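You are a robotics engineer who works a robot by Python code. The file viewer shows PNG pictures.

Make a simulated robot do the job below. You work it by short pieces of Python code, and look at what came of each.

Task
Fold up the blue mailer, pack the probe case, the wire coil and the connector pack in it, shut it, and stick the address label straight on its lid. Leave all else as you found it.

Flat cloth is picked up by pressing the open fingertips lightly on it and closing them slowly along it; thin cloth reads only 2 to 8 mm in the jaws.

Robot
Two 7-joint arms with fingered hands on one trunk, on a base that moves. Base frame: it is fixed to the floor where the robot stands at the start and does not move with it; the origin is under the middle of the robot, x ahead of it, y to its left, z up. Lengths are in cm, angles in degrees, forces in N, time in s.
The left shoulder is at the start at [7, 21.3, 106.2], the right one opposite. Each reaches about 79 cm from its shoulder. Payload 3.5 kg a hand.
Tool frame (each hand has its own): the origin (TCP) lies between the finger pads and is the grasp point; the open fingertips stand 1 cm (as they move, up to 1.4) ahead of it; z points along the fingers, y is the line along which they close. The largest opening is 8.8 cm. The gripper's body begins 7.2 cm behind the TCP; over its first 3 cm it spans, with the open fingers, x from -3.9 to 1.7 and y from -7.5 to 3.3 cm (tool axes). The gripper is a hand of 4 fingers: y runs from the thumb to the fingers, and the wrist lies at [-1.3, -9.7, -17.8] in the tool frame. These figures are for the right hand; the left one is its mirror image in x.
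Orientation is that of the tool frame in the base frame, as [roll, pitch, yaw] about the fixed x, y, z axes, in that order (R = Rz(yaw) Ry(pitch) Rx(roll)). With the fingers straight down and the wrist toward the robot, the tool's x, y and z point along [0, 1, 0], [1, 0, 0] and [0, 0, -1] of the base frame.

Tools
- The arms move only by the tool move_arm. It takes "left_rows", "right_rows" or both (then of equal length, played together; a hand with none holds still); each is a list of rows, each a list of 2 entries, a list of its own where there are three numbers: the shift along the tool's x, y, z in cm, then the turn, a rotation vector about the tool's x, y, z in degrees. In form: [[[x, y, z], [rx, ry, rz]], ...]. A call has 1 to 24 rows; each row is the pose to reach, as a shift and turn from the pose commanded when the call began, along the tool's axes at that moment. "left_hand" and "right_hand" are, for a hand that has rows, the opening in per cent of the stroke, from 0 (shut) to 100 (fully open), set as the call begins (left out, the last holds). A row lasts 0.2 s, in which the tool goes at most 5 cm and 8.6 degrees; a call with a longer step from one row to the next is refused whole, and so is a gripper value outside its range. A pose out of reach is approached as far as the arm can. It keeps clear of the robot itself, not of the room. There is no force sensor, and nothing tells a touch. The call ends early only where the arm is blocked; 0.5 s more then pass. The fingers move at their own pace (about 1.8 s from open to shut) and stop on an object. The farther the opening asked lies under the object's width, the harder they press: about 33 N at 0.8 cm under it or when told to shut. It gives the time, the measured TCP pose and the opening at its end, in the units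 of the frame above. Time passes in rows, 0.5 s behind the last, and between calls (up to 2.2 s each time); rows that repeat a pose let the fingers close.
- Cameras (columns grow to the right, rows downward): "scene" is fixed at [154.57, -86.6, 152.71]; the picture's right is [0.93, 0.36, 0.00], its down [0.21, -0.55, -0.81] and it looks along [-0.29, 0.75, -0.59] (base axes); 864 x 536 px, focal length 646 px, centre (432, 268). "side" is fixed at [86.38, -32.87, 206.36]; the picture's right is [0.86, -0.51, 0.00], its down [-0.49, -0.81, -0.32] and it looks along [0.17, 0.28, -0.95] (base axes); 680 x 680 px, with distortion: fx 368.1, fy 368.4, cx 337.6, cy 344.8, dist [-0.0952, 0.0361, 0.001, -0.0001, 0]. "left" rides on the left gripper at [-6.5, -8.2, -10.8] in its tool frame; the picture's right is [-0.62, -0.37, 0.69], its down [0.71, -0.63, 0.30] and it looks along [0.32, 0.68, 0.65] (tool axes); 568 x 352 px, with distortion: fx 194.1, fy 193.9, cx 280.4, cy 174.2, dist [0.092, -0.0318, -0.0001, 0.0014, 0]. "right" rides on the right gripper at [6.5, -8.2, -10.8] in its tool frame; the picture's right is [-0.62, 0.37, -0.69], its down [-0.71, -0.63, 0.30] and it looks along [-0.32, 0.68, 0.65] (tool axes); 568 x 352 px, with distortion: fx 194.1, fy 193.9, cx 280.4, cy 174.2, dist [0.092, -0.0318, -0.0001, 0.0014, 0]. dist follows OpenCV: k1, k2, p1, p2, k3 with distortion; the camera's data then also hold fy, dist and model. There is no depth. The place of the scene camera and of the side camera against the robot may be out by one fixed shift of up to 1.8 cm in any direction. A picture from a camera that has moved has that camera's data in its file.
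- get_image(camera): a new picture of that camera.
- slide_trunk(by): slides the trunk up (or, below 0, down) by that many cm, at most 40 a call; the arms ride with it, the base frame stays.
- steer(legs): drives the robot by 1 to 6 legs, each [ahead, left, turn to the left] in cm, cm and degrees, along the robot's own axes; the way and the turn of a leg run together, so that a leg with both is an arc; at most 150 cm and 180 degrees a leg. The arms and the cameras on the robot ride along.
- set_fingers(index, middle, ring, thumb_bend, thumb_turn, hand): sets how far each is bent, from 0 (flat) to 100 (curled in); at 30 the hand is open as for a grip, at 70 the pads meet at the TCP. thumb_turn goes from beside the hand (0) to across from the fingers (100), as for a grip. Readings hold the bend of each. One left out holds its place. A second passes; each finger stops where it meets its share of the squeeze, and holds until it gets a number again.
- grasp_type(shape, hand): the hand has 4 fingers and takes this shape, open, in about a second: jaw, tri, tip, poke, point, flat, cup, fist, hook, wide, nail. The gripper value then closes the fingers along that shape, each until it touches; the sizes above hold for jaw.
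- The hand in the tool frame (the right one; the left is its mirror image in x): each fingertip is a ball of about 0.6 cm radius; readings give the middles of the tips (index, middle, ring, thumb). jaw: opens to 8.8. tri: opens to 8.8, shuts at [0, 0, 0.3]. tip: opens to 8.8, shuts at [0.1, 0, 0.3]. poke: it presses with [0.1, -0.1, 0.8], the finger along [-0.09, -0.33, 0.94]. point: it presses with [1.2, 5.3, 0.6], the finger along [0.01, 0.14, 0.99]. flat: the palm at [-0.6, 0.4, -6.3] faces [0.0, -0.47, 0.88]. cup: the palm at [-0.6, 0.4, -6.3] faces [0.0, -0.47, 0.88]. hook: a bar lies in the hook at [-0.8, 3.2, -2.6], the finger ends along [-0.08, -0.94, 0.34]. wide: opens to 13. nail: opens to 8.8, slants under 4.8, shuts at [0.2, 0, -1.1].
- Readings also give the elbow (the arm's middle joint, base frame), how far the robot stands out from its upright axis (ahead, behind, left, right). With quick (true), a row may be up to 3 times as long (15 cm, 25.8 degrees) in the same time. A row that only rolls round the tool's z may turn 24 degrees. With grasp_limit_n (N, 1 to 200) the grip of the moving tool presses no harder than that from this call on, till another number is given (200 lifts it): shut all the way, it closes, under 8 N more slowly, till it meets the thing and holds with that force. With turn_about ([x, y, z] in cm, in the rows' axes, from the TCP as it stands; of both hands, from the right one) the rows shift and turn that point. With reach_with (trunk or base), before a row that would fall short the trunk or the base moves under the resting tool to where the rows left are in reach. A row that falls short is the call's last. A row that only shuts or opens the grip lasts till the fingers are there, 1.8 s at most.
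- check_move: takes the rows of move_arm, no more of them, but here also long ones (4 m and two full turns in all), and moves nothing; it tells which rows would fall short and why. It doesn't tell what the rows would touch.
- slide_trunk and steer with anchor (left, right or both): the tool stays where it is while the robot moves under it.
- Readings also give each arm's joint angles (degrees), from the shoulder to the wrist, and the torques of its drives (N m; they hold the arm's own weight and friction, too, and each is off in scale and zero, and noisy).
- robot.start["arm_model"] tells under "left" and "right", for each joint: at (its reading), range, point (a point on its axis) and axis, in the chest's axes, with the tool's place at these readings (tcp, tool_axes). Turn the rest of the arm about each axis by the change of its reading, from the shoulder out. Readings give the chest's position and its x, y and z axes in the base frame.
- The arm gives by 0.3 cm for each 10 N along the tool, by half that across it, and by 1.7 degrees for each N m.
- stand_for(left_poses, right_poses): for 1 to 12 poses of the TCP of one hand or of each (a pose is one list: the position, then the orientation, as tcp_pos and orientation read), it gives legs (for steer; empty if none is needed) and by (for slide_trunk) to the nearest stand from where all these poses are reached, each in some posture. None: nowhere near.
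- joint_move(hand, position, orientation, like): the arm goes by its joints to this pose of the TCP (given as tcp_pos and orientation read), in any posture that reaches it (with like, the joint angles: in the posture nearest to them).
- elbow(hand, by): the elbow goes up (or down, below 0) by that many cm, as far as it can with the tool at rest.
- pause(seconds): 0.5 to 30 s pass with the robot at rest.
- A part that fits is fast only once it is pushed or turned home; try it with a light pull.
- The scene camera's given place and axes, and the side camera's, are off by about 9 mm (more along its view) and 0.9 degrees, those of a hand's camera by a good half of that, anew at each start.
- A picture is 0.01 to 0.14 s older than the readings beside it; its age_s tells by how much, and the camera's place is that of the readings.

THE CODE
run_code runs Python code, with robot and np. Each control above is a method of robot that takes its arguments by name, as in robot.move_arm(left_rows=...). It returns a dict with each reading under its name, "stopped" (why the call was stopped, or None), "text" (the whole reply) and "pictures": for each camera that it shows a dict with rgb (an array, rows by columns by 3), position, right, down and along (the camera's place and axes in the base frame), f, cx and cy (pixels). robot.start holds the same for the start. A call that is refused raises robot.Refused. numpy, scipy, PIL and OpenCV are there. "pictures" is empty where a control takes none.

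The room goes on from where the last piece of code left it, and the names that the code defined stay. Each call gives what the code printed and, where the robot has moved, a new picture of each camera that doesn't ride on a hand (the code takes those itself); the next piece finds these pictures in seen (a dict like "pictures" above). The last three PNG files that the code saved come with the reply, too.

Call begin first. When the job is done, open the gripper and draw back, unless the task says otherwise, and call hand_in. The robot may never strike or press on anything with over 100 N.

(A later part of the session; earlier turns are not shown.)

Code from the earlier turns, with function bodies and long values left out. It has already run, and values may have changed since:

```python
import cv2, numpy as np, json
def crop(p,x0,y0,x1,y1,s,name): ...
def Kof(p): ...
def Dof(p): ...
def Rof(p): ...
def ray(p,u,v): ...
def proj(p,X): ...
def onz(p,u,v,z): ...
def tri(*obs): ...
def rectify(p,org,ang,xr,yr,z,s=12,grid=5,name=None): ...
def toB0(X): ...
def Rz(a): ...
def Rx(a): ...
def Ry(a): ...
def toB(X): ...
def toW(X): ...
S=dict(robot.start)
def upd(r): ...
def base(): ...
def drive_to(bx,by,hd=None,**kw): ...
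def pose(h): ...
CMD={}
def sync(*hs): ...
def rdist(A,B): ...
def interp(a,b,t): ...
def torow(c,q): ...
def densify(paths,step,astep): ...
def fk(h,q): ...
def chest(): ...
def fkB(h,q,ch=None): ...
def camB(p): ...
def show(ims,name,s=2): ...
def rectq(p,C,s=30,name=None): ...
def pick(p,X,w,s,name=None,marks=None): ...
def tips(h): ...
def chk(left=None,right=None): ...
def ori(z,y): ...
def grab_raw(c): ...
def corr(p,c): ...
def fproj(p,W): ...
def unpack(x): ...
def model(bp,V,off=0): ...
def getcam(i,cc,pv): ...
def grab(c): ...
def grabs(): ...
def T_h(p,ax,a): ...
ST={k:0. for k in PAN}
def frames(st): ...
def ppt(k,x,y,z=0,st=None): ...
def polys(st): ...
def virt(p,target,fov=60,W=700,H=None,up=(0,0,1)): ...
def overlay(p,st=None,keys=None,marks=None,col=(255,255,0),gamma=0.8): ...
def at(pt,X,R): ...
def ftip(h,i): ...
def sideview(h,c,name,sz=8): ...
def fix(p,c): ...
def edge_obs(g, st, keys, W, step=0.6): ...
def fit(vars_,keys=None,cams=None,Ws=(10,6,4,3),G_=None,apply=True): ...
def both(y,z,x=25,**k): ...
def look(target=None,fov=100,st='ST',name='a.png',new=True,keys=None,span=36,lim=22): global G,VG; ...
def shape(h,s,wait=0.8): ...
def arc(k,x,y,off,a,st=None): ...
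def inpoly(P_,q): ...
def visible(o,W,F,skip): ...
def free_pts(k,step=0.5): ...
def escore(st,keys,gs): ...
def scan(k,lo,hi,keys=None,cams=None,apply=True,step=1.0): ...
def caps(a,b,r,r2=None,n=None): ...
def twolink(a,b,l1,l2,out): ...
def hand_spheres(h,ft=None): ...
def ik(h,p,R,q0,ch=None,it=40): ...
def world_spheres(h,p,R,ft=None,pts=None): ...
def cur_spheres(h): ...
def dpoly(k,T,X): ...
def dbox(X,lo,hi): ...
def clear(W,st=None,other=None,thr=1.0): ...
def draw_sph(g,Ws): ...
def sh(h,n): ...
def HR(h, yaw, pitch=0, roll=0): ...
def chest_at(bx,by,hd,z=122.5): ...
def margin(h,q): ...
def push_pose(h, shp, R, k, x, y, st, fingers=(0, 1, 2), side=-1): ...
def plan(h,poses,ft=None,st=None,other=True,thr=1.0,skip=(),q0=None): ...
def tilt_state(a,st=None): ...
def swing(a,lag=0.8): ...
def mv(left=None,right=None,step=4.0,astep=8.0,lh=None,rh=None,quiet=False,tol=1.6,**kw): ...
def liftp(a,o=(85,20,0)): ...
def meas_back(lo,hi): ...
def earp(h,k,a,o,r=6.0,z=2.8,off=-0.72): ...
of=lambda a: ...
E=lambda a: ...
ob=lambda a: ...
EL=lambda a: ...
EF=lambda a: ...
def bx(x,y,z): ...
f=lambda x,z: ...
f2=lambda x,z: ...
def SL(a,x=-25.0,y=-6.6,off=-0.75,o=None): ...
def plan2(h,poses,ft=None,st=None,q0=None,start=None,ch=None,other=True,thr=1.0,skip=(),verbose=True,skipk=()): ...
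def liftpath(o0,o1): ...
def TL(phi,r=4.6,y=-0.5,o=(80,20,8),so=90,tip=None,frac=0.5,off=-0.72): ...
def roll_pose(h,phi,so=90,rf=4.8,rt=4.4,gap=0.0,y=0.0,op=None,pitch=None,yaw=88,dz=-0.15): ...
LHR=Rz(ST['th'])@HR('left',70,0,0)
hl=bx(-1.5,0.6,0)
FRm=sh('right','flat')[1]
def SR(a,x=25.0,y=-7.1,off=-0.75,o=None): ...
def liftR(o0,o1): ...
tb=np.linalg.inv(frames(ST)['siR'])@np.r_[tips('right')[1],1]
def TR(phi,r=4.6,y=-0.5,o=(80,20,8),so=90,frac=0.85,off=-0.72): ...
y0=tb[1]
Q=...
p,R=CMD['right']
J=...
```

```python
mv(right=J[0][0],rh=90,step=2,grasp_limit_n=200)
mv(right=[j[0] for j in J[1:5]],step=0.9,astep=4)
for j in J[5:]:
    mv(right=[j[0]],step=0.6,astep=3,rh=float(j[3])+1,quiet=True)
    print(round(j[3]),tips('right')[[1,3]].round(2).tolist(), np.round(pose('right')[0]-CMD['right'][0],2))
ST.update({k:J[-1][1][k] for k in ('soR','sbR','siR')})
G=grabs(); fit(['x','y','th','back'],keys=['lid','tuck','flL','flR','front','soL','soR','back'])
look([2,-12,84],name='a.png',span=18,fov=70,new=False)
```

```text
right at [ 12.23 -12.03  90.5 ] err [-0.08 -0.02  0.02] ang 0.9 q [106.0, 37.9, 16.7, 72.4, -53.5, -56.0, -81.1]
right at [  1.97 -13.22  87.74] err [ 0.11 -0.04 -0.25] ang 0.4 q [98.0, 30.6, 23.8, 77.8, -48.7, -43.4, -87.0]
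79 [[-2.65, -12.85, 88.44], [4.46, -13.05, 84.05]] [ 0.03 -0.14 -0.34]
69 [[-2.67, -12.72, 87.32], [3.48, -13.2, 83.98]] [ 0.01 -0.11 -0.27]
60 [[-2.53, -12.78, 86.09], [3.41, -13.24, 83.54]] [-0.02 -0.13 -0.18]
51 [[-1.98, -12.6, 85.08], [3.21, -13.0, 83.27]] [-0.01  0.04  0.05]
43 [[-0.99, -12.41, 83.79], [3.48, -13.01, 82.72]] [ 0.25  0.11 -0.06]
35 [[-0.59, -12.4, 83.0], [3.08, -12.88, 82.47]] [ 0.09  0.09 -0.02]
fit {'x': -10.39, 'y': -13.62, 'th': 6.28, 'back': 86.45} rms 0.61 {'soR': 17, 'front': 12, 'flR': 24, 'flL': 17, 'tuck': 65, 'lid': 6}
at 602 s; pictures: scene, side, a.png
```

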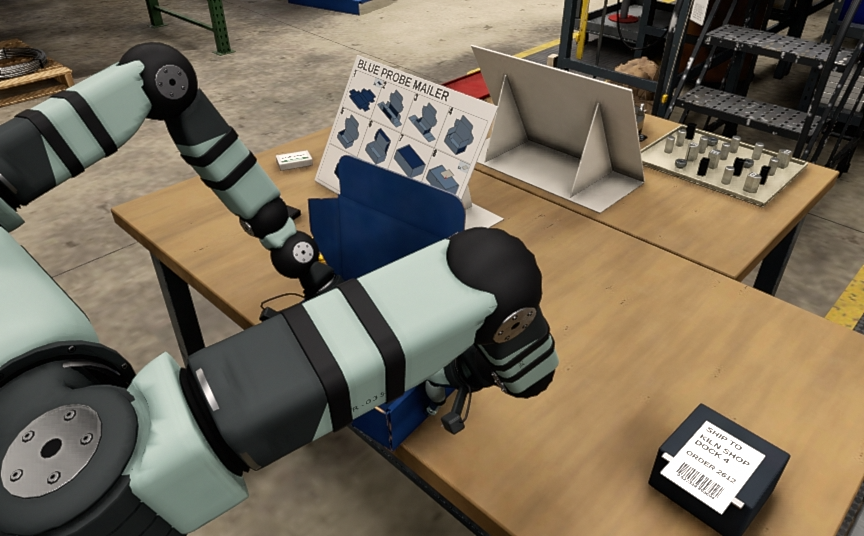

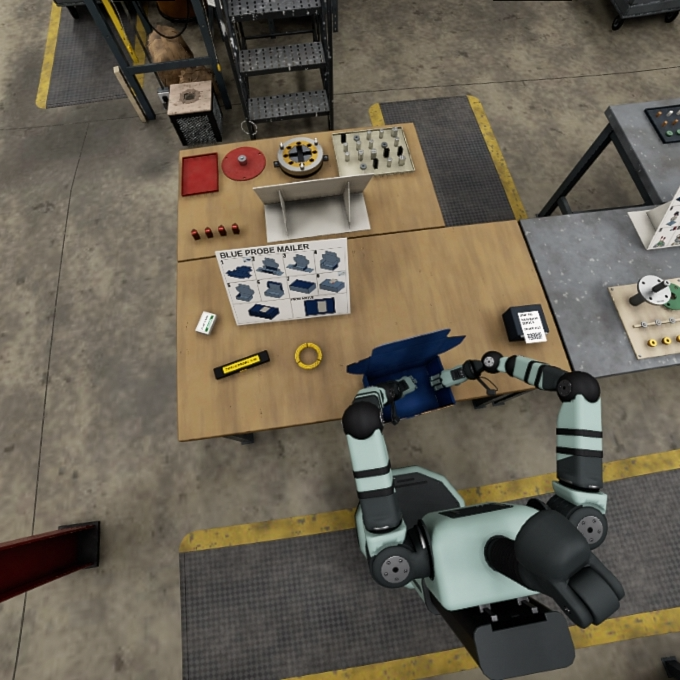

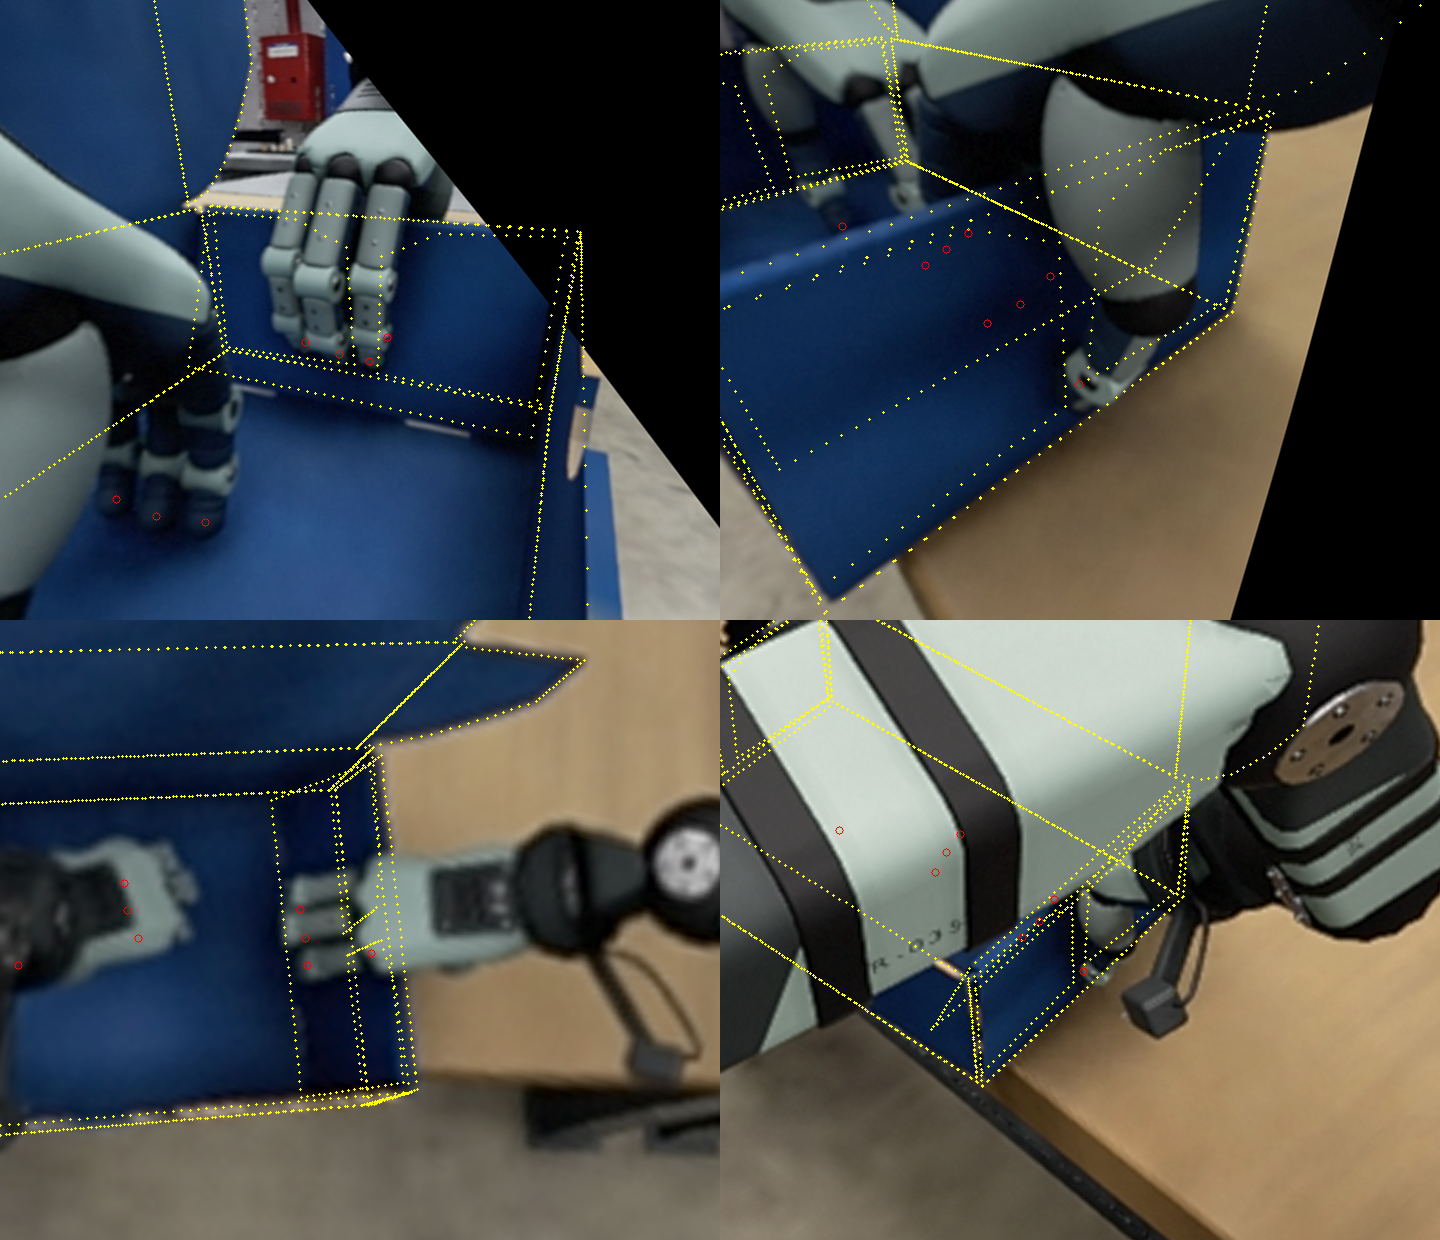

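```python
j=roll_pose('right',175,rf=5.6,rt=5.6,gap=-0.15); print(j[0][0],j[3],j[4])
mv(right=[j[0]]*6,step=0.3,astep=3,rh=0)
print(tips('right').round(2), S['right_gripper_width'])
ST.update(soR=90,sbR=90,siR=90,efR=90,ebR=90)
look([2,-12,84],name='a.png',span=18,fov=70)
if S['right_gripper_width']<1.25:
    p,R=CMD['right']
    mv(right=[(p,R)]*3,rh=45)
    mv(right=[(p+[0,0,8],R)],step=1.5)
    mv(right=([7,-11.5,93.5],HR('right',76,5)),rh=100)
    G=grabs(); fit(['x','y','th','back','front'])
    look([2,-12,84],name='b.png',span=14,fov=50,new=False,st=None)
```

```text
[  2.06 -13.2   82.69] 13.525968881469744 1.9450065292327294
right at [  1.77 -13.16  82.72] err [-0.29  0.04  0.03] ang 0.9 q [111.0, 11.0, 9.8, 86.9, -29.6, -26.8, -88.4]
[[  0.2  -14.12  82.52]
 [  0.01 -12.36  82.61]
 [ -0.15 -11.02  82.8 ]
 [  3.32 -13.15  82.4 ]] 1.94
at 605 s; pictures: scene, side, a.png
```

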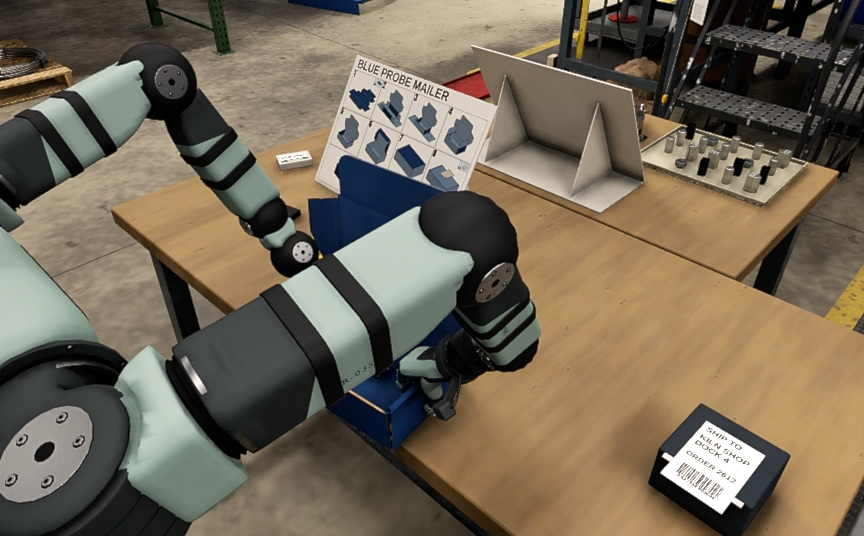

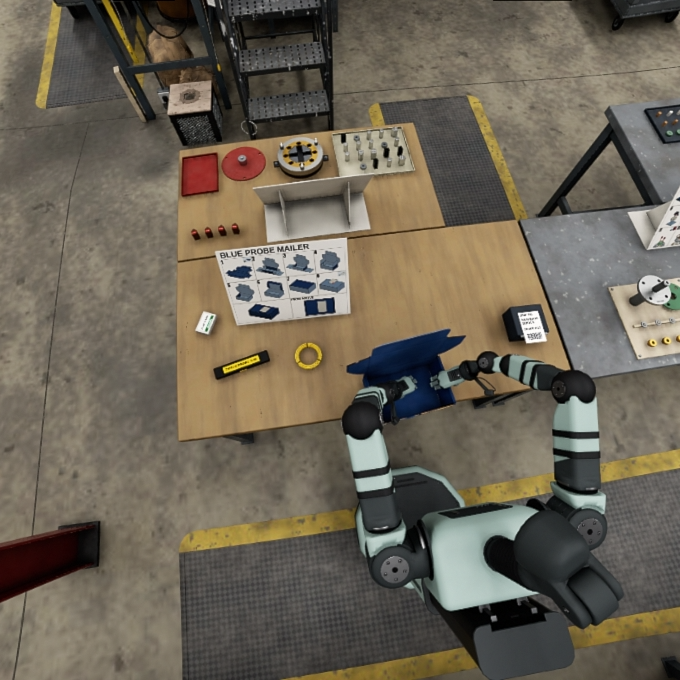

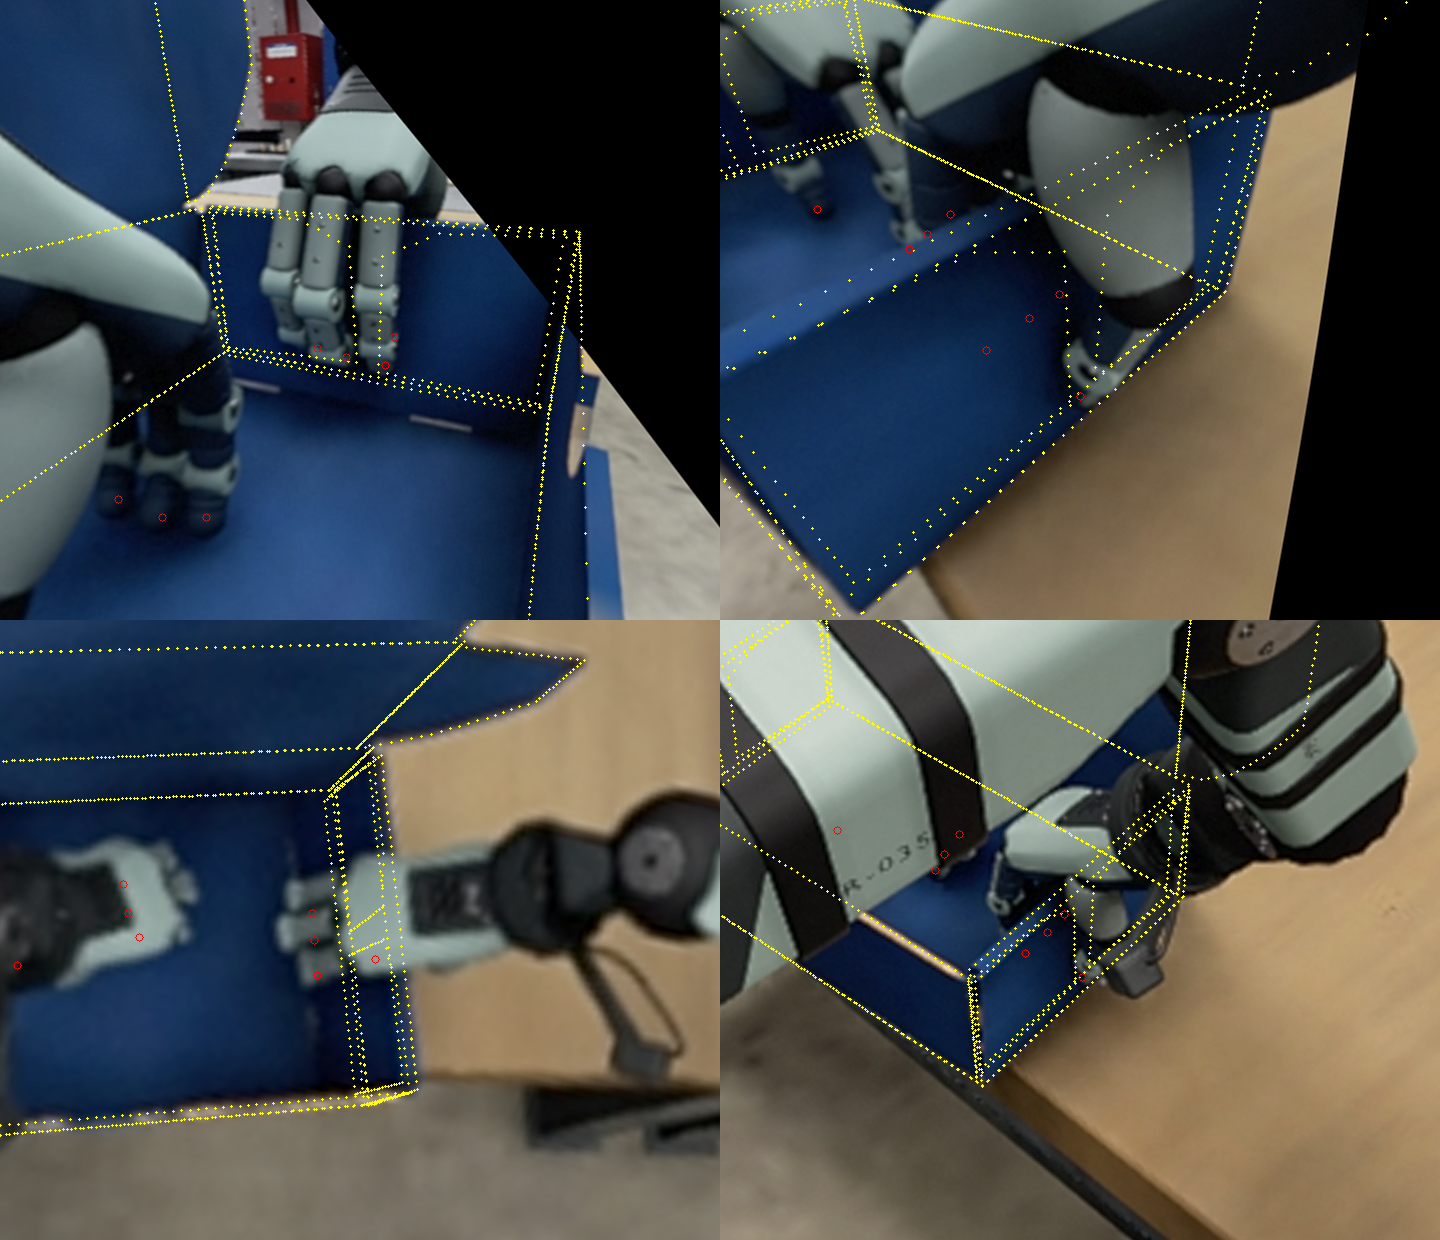

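```python
upd(robot.pause(seconds=1.0)); print(S['right_gripper_width'],S['right_bend'])
j=roll_pose('right',157,rf=6.0,rt=5.9,gap=-0.15)
mv(right=[j[0]]*2,step=0.4,astep=3,rh=float(j[3])+4)
print(tips('right').round(2), S['right_gripper_width'])
j=roll_pose('right',170,rf=5.75,rt=5.75,gap=-0.15); print(j[0][0],j[3],j[4])
mv(right=[j[0]]*6,step=0.3,astep=3,rh=0)
print(tips('right').round(2), S['right_gripper_width'],S['right_bend'])
look([2,-12,84],name='a.png',span=18,fov=70)
```

```text
0.96 [70.0, 70.0, 68.0, 65.0, 100.0]
right at [  1.12 -13.26  82.64] err [-0.1   0.07 -0.09] ang 0.2 q [106.7, 15.4, 12.3, 83.8, -34.6, -29.5, -89.2]
[[ -1.07 -13.94  82.8 ]
 [ -1.31 -12.55  82.75]
 [ -1.33 -11.15  83.04]
 [  3.48 -13.14  81.98]] 3.53
[  1.82 -13.23  82.61] 19.369004574583688 4.079888161900463
right at [  1.7  -13.18  82.47] err [-0.12  0.05 -0.14] ang 0.2 q [109.9, 11.6, 10.0, 86.1, -30.6, -27.4, -88.2]
[[  1.54 -13.77  82.26]
 [  1.39 -12.15  82.29]
 [  1.17 -10.96  82.49]
 [  2.94 -13.03  82.1 ]] 0.0 [70.0, 71.0, 71.0, 63.0, 100.0]
at 612 s; pictures: scene, side, a.png
```

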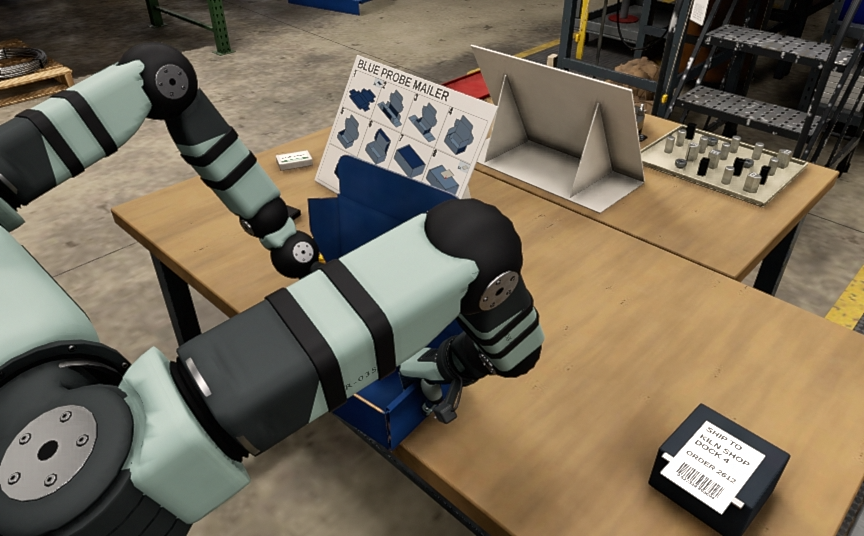

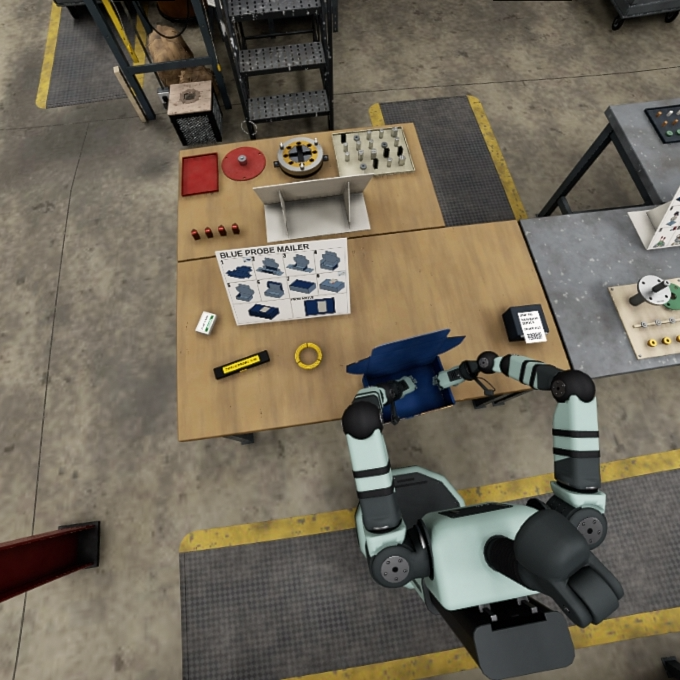

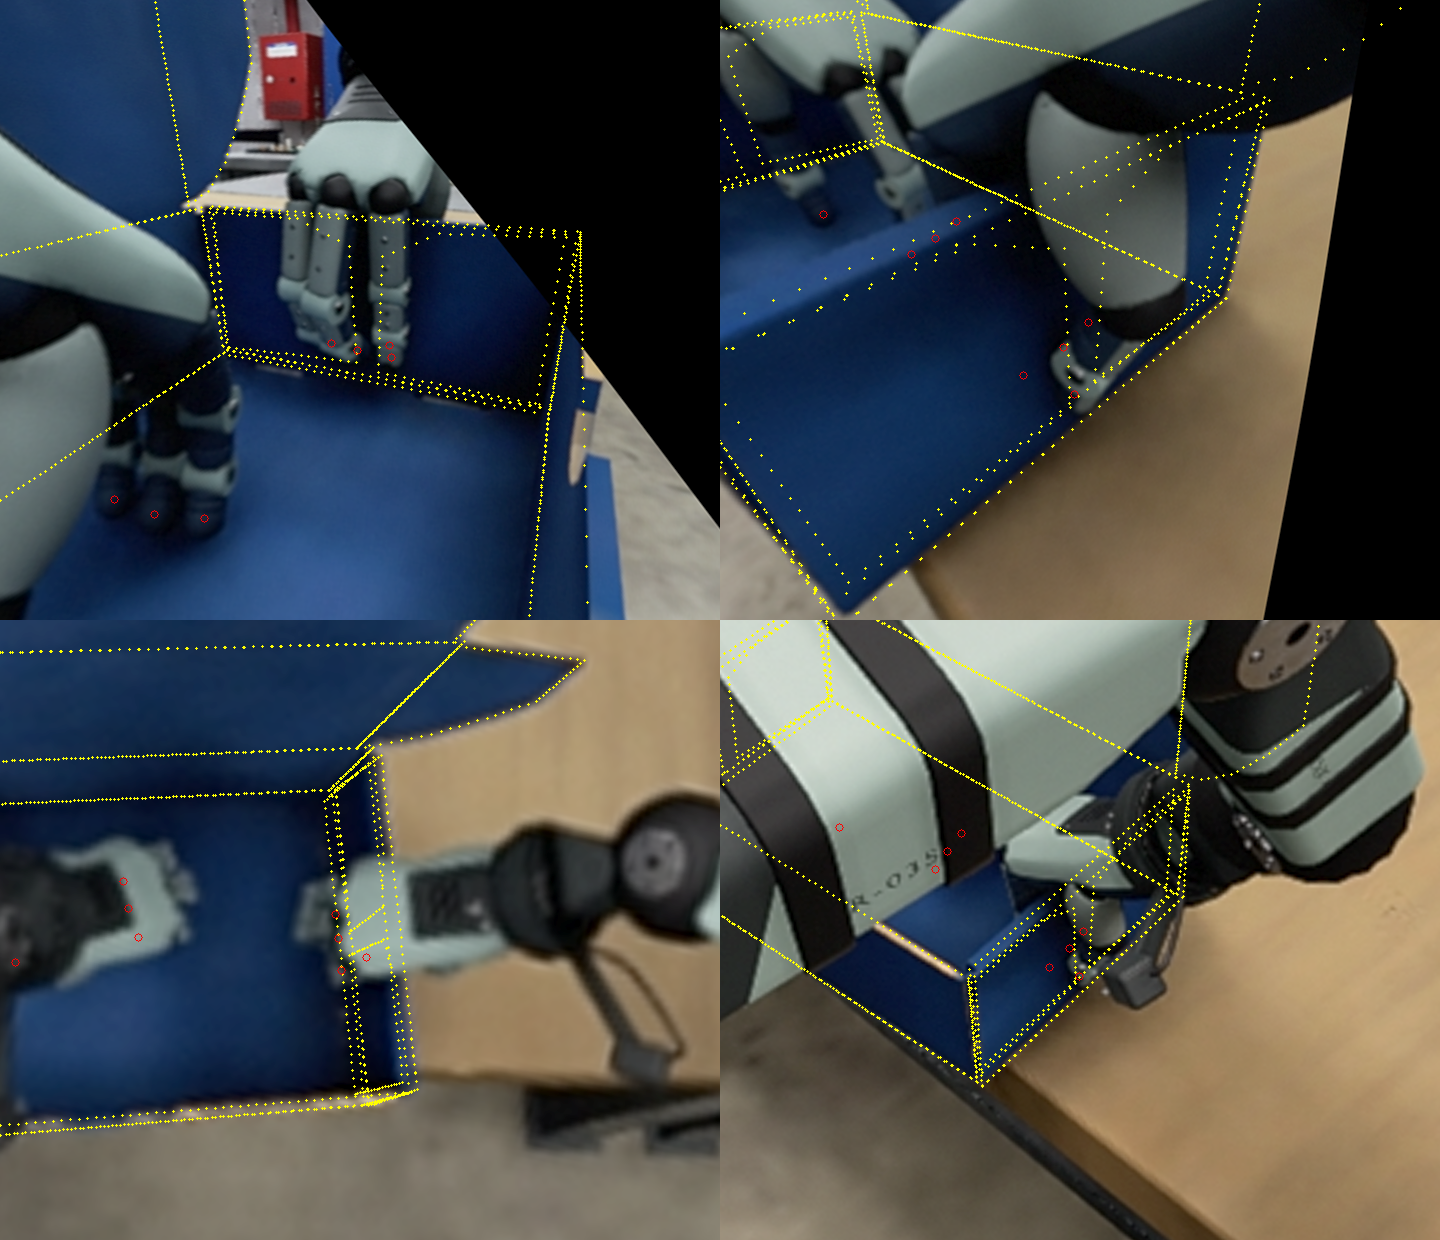

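```python
p,R=CMD['right']
mv(right=[(p+[0.3,0,0],R)]*3,rh=45)
mv(right=[(p+[0.3,0,8.5],R)],step=1.5)
mv(right=([7,-11.5,93.5],HR('right',76,5)),rh=100)
G=grabs(); fit(['x','y','th','back','front'])
look([2,-12,84],name='a.png',span=14,fov=50,new=False,st=None)
mv(left=[(hl+[0,0,2.5],LHR)],step=1)
mv(left=[(hl+[-2,-1,12],LHR),([-25,-14,95],HR('left',70,5))],step=3,lh=100)
G=grabs(); fit(['x','y','th','back','front'])
look([-10,-13,86],name='b.png',span=24,new=False,st=None)
```

```text
right at [  1.92 -13.27  82.45] err [-0.2  -0.04 -0.16] ang 0.1 q [110.0, 12.0, 9.7, 86.2, -30.8, -27.4, -88.5]
right at [  1.89 -13.24  91.03] err [-0.23 -0.   -0.08] ang 0.1 q [124.0, 13.0, 9.3, 93.9, -30.5, -32.0, -84.0]
right at [  6.91 -11.44  93.52] err [-0.09  0.06  0.02] ang 0.2 q [130.9, 21.1, 5.9, 100.5, -27.0, -24.2, -77.3]
fit {'x': -10.45, 'y': -13.54, 'th': 6.09, 'back': 86.7, 'front': 86.82} rms 0.75 {'sbR': 3, 'soR': 28, 'flR': 5, 'back': 12, 'front': 14, 'lid': 4, 'bottom': 14, 'ebR': 11, 'flL': 40, 'efR': 9, 'tuck': 63}
left at [-11.8  -13.6   83.03] err [-0.18  0.19  0.13] ang 0.3 q [116.4, 5.6, 12.9, 100.7, -20.4, -0.2, -67.4]
left at [-25.16 -14.    94.99] err [-0.16  0.   -0.01] ang 0.3 q [139.3, 24.4, -3.0, 109.1, -28.6, -21.5, -77.7]
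fit {'x': -10.81, 'y': -13.63, 'th': 6.05, 'back': 86.69, 'front': 87.12} rms 0.95 {'front': 17, 'siR': 10, 'flR': 37, 'lid': 7, 'efL': 24, 'sbR': 17, 'bottom': 50, 'tuck': 69, 'flL': 38, 'soR': 42, 'soL': 53, 'ebR': 2, 'efR': 6, 'siL': 20, 'ebL': 3, 'sbL': 9}
at 624 s; pictures: scene, side, a.png, b.png
```

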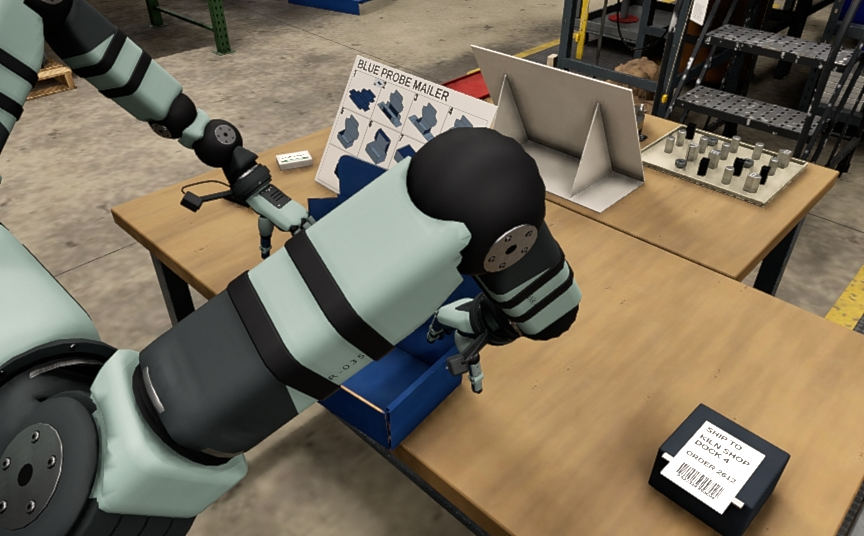

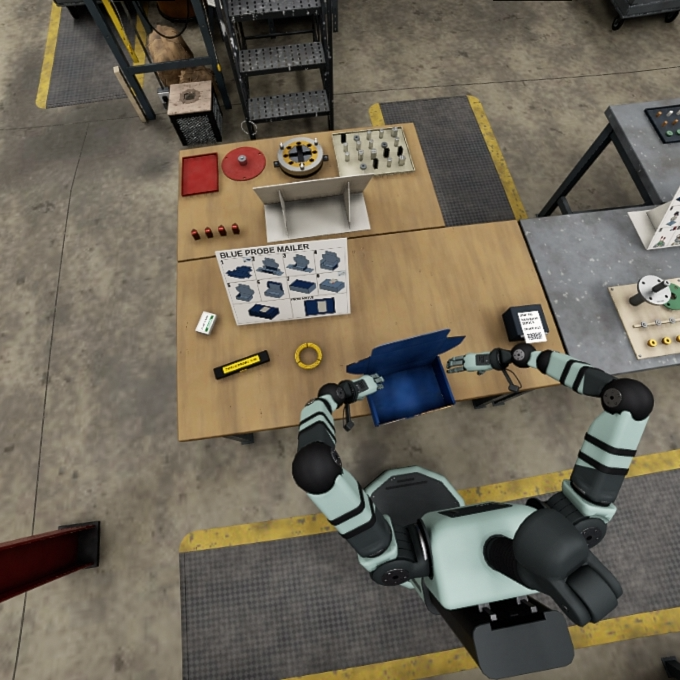

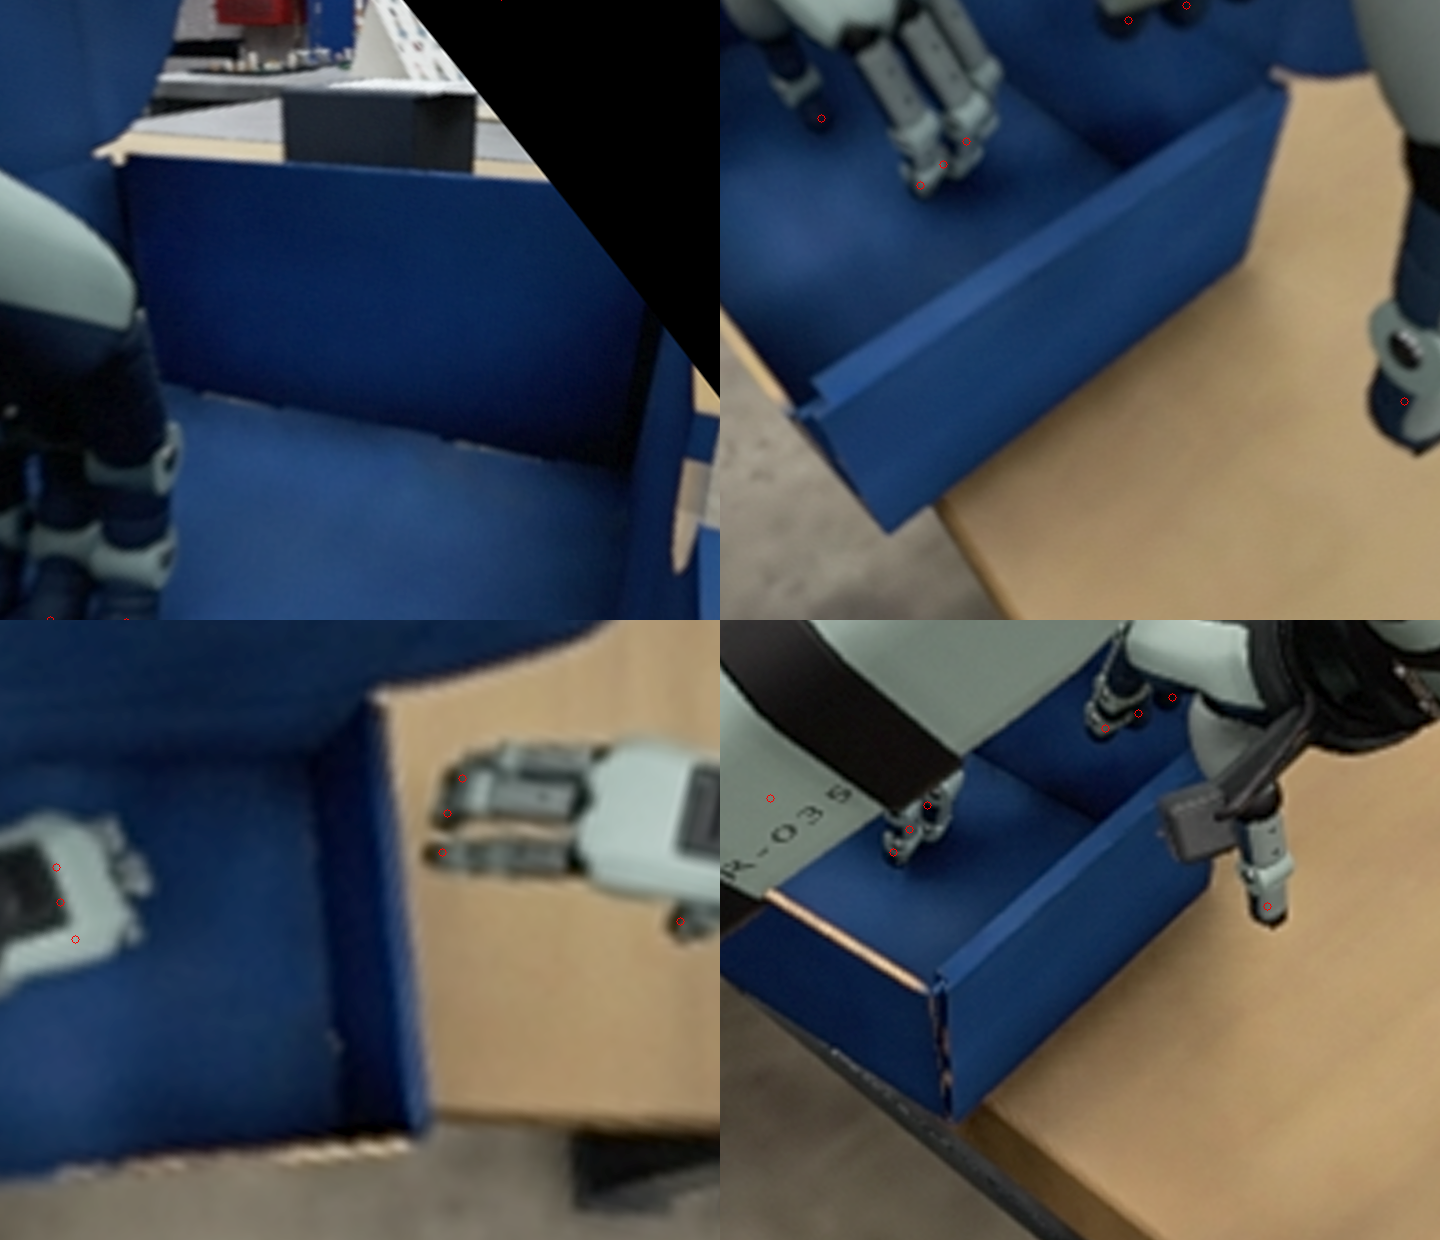

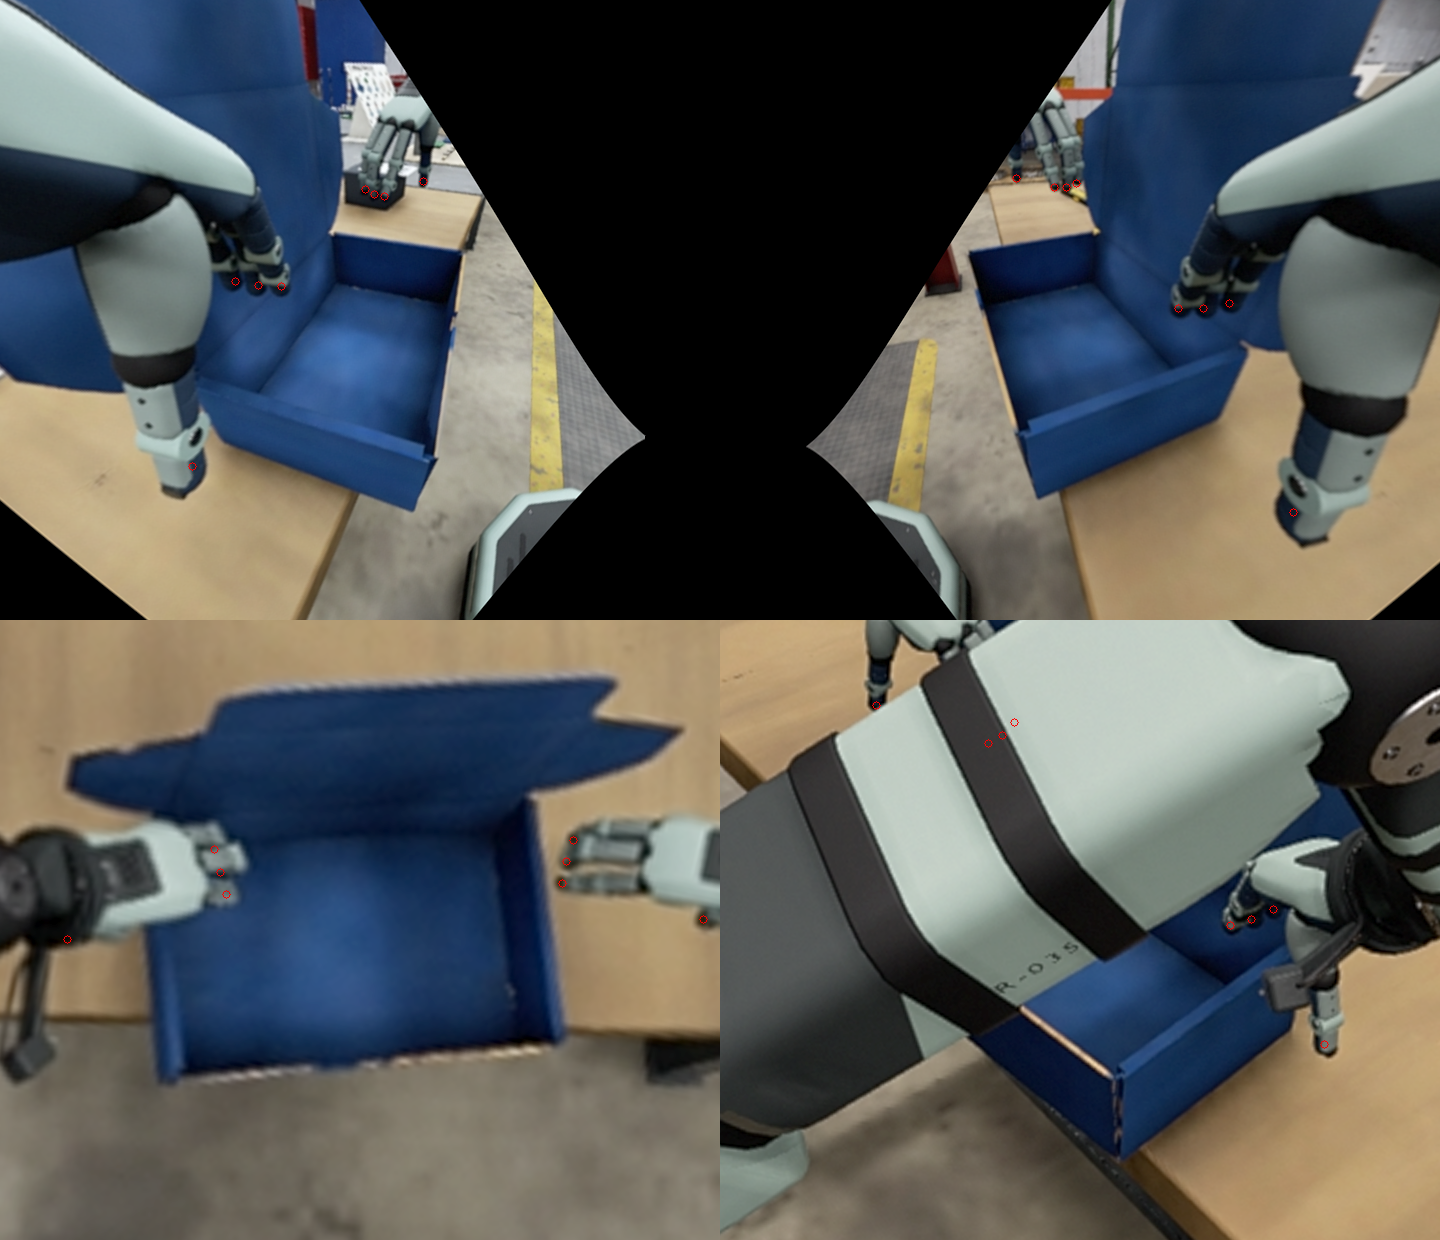

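```python
def wallgrip(st,z=5.0,y=-0.6):
    out={}
    for h,sg in (('left',-1),('right',1)):
        out[h]=(ppt('bottom',sg*12.8,y,z,st),Rz(st['th'])@HR(h,88,0,0))
    return out
g0=wallgrip(ST); s1=dict(ST,x=-10.5,y=-9.8,th=0); g1=wallgrip(s1,z=5.1)
up=lambda p,d:(p[0]+[0,0,d],p[1])
for h in g0: plan2(h,[up(g0[h],6),g0[h]],ft=sh(h,'jaw')*[1,0.55,1],thr=1.0)
chk(left=[up(g0['left'],6),g0['left'],g1['left']],right=[up(g0['right'],6),g0['right'],g1['right']])
mv(left=up(g0['left'],6),right=up(g0['right'],6),lh=45,rh=45,step=2.5,grasp_limit_n=10)
mv(left=g0['left'],right=g0['right'],step=1.5)
mv(left=[g0['left']]*6,right=[g0['right']]*6,lh=0,rh=0)
print(S['left_gripper_width'],S['right_gripper_width'])
mv(left=g1['left'],right=g1['right'],step=0.7,astep=1.5)
mv(left=[g1['left']]*3,right=[g1['right']]*3,lh=45,rh=45)
mv(left=up(g1['left'],8),right=up(g1['right'],8),step=2)
mv(left=([-27,-13,95],HR('left',70,5)),right=([6,-13,95],HR('right',70,5)))
ST.update(s1)
G=grabs(); fit(['x','y','th','back','front'])
look([-10,-10,86],name='b.png',span=24,new=False)
```

```text
0 [-23.5 -15.6  91.4] e0.0 m34 [133, 18, -1, 106, -29, -25, -85] []
1 [-23.5 -15.6  85.4] e0.0 m39 [122, 18, 0, 101, -29, -20, -88] []
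0 [  2.  -12.9  91.4] e0.0 m33 [126, 11, 10, 94, -27, -32, -83] []
1 [  2.  -12.9  85.4] e0.0 m32 [116, 10, 9, 89, -28, -28, -86] []
every row is in reach
left fingertips at the last pose, as now bent (base frame): [[111.3, -17.5, 85.4], [111.9, -16.1, 85.3], [112.5, -14.8, 85.5], [102.1, -13.6, 85.5]]
right fingertips at the last pose, as now bent (base frame): [[125.7, -23.6, 85.2], [126.3, -22.2, 85.1], [126.8, -21.1, 85.4], [135.0, -27.3, 85.3]]
left at [-23.67 -15.49  91.38] err [-0.19  0.09 -0.02] ang 0.3 q [133.2, 18.0, -2.1, 107.0, -29.4, -23.8, -84.9]
right at [  1.59 -12.85  91.14] err [-0.38  0.03 -0.26] ang 0.4 q [126.0, 9.7, 8.9, 94.2, -28.2, -31.5, -81.8]
left at [-23.64 -15.43  85.52] err [-0.16  0.14  0.12] ang 0.2 q [122.4, 17.8, -1.0, 102.1, -30.6, -19.3, -87.8]
right at [  1.66 -12.79  85.34] err [-0.32  0.08 -0.06] ang 0.3 q [116.6, 8.4, 8.2, 89.7, -28.9, -27.2, -85.0]
left at [-23.64 -15.43  85.46] err [-0.16  0.14  0.06] ang 0.2 q [122.4, 17.8, -0.9, 102.2, -30.6, -19.3, -87.8]
right at [  1.62 -12.84  85.32] err [-0.36  0.04 -0.08] ang 0.3 q [116.5, 8.4, 8.2, 89.7, -28.9, -27.3, -84.9]
0.36 0.2
left at [-23.37 -10.24  85.59] err [-0.07  0.16  0.09] ang 0.2 q [115.8, 16.4, 2.5, 84.4, -33.0, -32.0, -84.6]
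right at [  2.11 -10.37  85.34] err [-0.19  0.03 -0.16] ang 0.3 q [115.1, 9.6, 9.6, 85.7, -27.5, -27.0, -80.2]
left at [-23.38 -10.14  85.52] err [-0.08  0.26  0.02] ang 0.2 q [115.9, 16.4, 2.4, 84.5, -32.9, -32.0, -84.6]
right at [  2.08 -10.45  85.34] err [-0.22 -0.05 -0.16] ang 0.3 q [115.1, 9.7, 9.5, 85.7, -27.4, -26.9, -80.3]
left at [-23.51 -10.26  93.61] err [-0.21  0.14  0.11] ang 0.3 q [128.4, 17.0, 1.4, 89.9, -32.9, -37.8, -80.3]
right at [  2.   -10.47  93.31] err [-0.3  -0.07 -0.19] ang 0.5 q [127.2, 10.9, 9.8, 91.0, -27.4, -32.6, -75.7]
left at [-27.21 -12.9   94.99] err [-0.21  0.1  -0.01] ang 0.2 q [138.5, 26.9, -3.5, 105.6, -28.3, -25.0, -79.1]
right at [  5.98 -12.96  94.81] err [-0.02  0.04 -0.19] ang 0.3 q [136.3, 21.5, 6.7, 108.6, -22.6, -17.3, -73.8]
fit {'x': -10.51, 'y': -9.69, 'th': 0.14, 'back': 86.85, 'front': 80.69} rms 0.83 {'front': 31, 'siR': 17, 'flR': 13, 'efL': 18, 'sbR': 19, 'bottom': 70, 'tuck': 34, 'flL': 28, 'soR': 54, 'soL': 37, 'efR': 5, 'ebR': 21, 'back': 19, 'siL': 26, 'lid': 4, 'ebL': 7, 'sbL': 20}
at 639 s; pictures: scene, side, b.png
```

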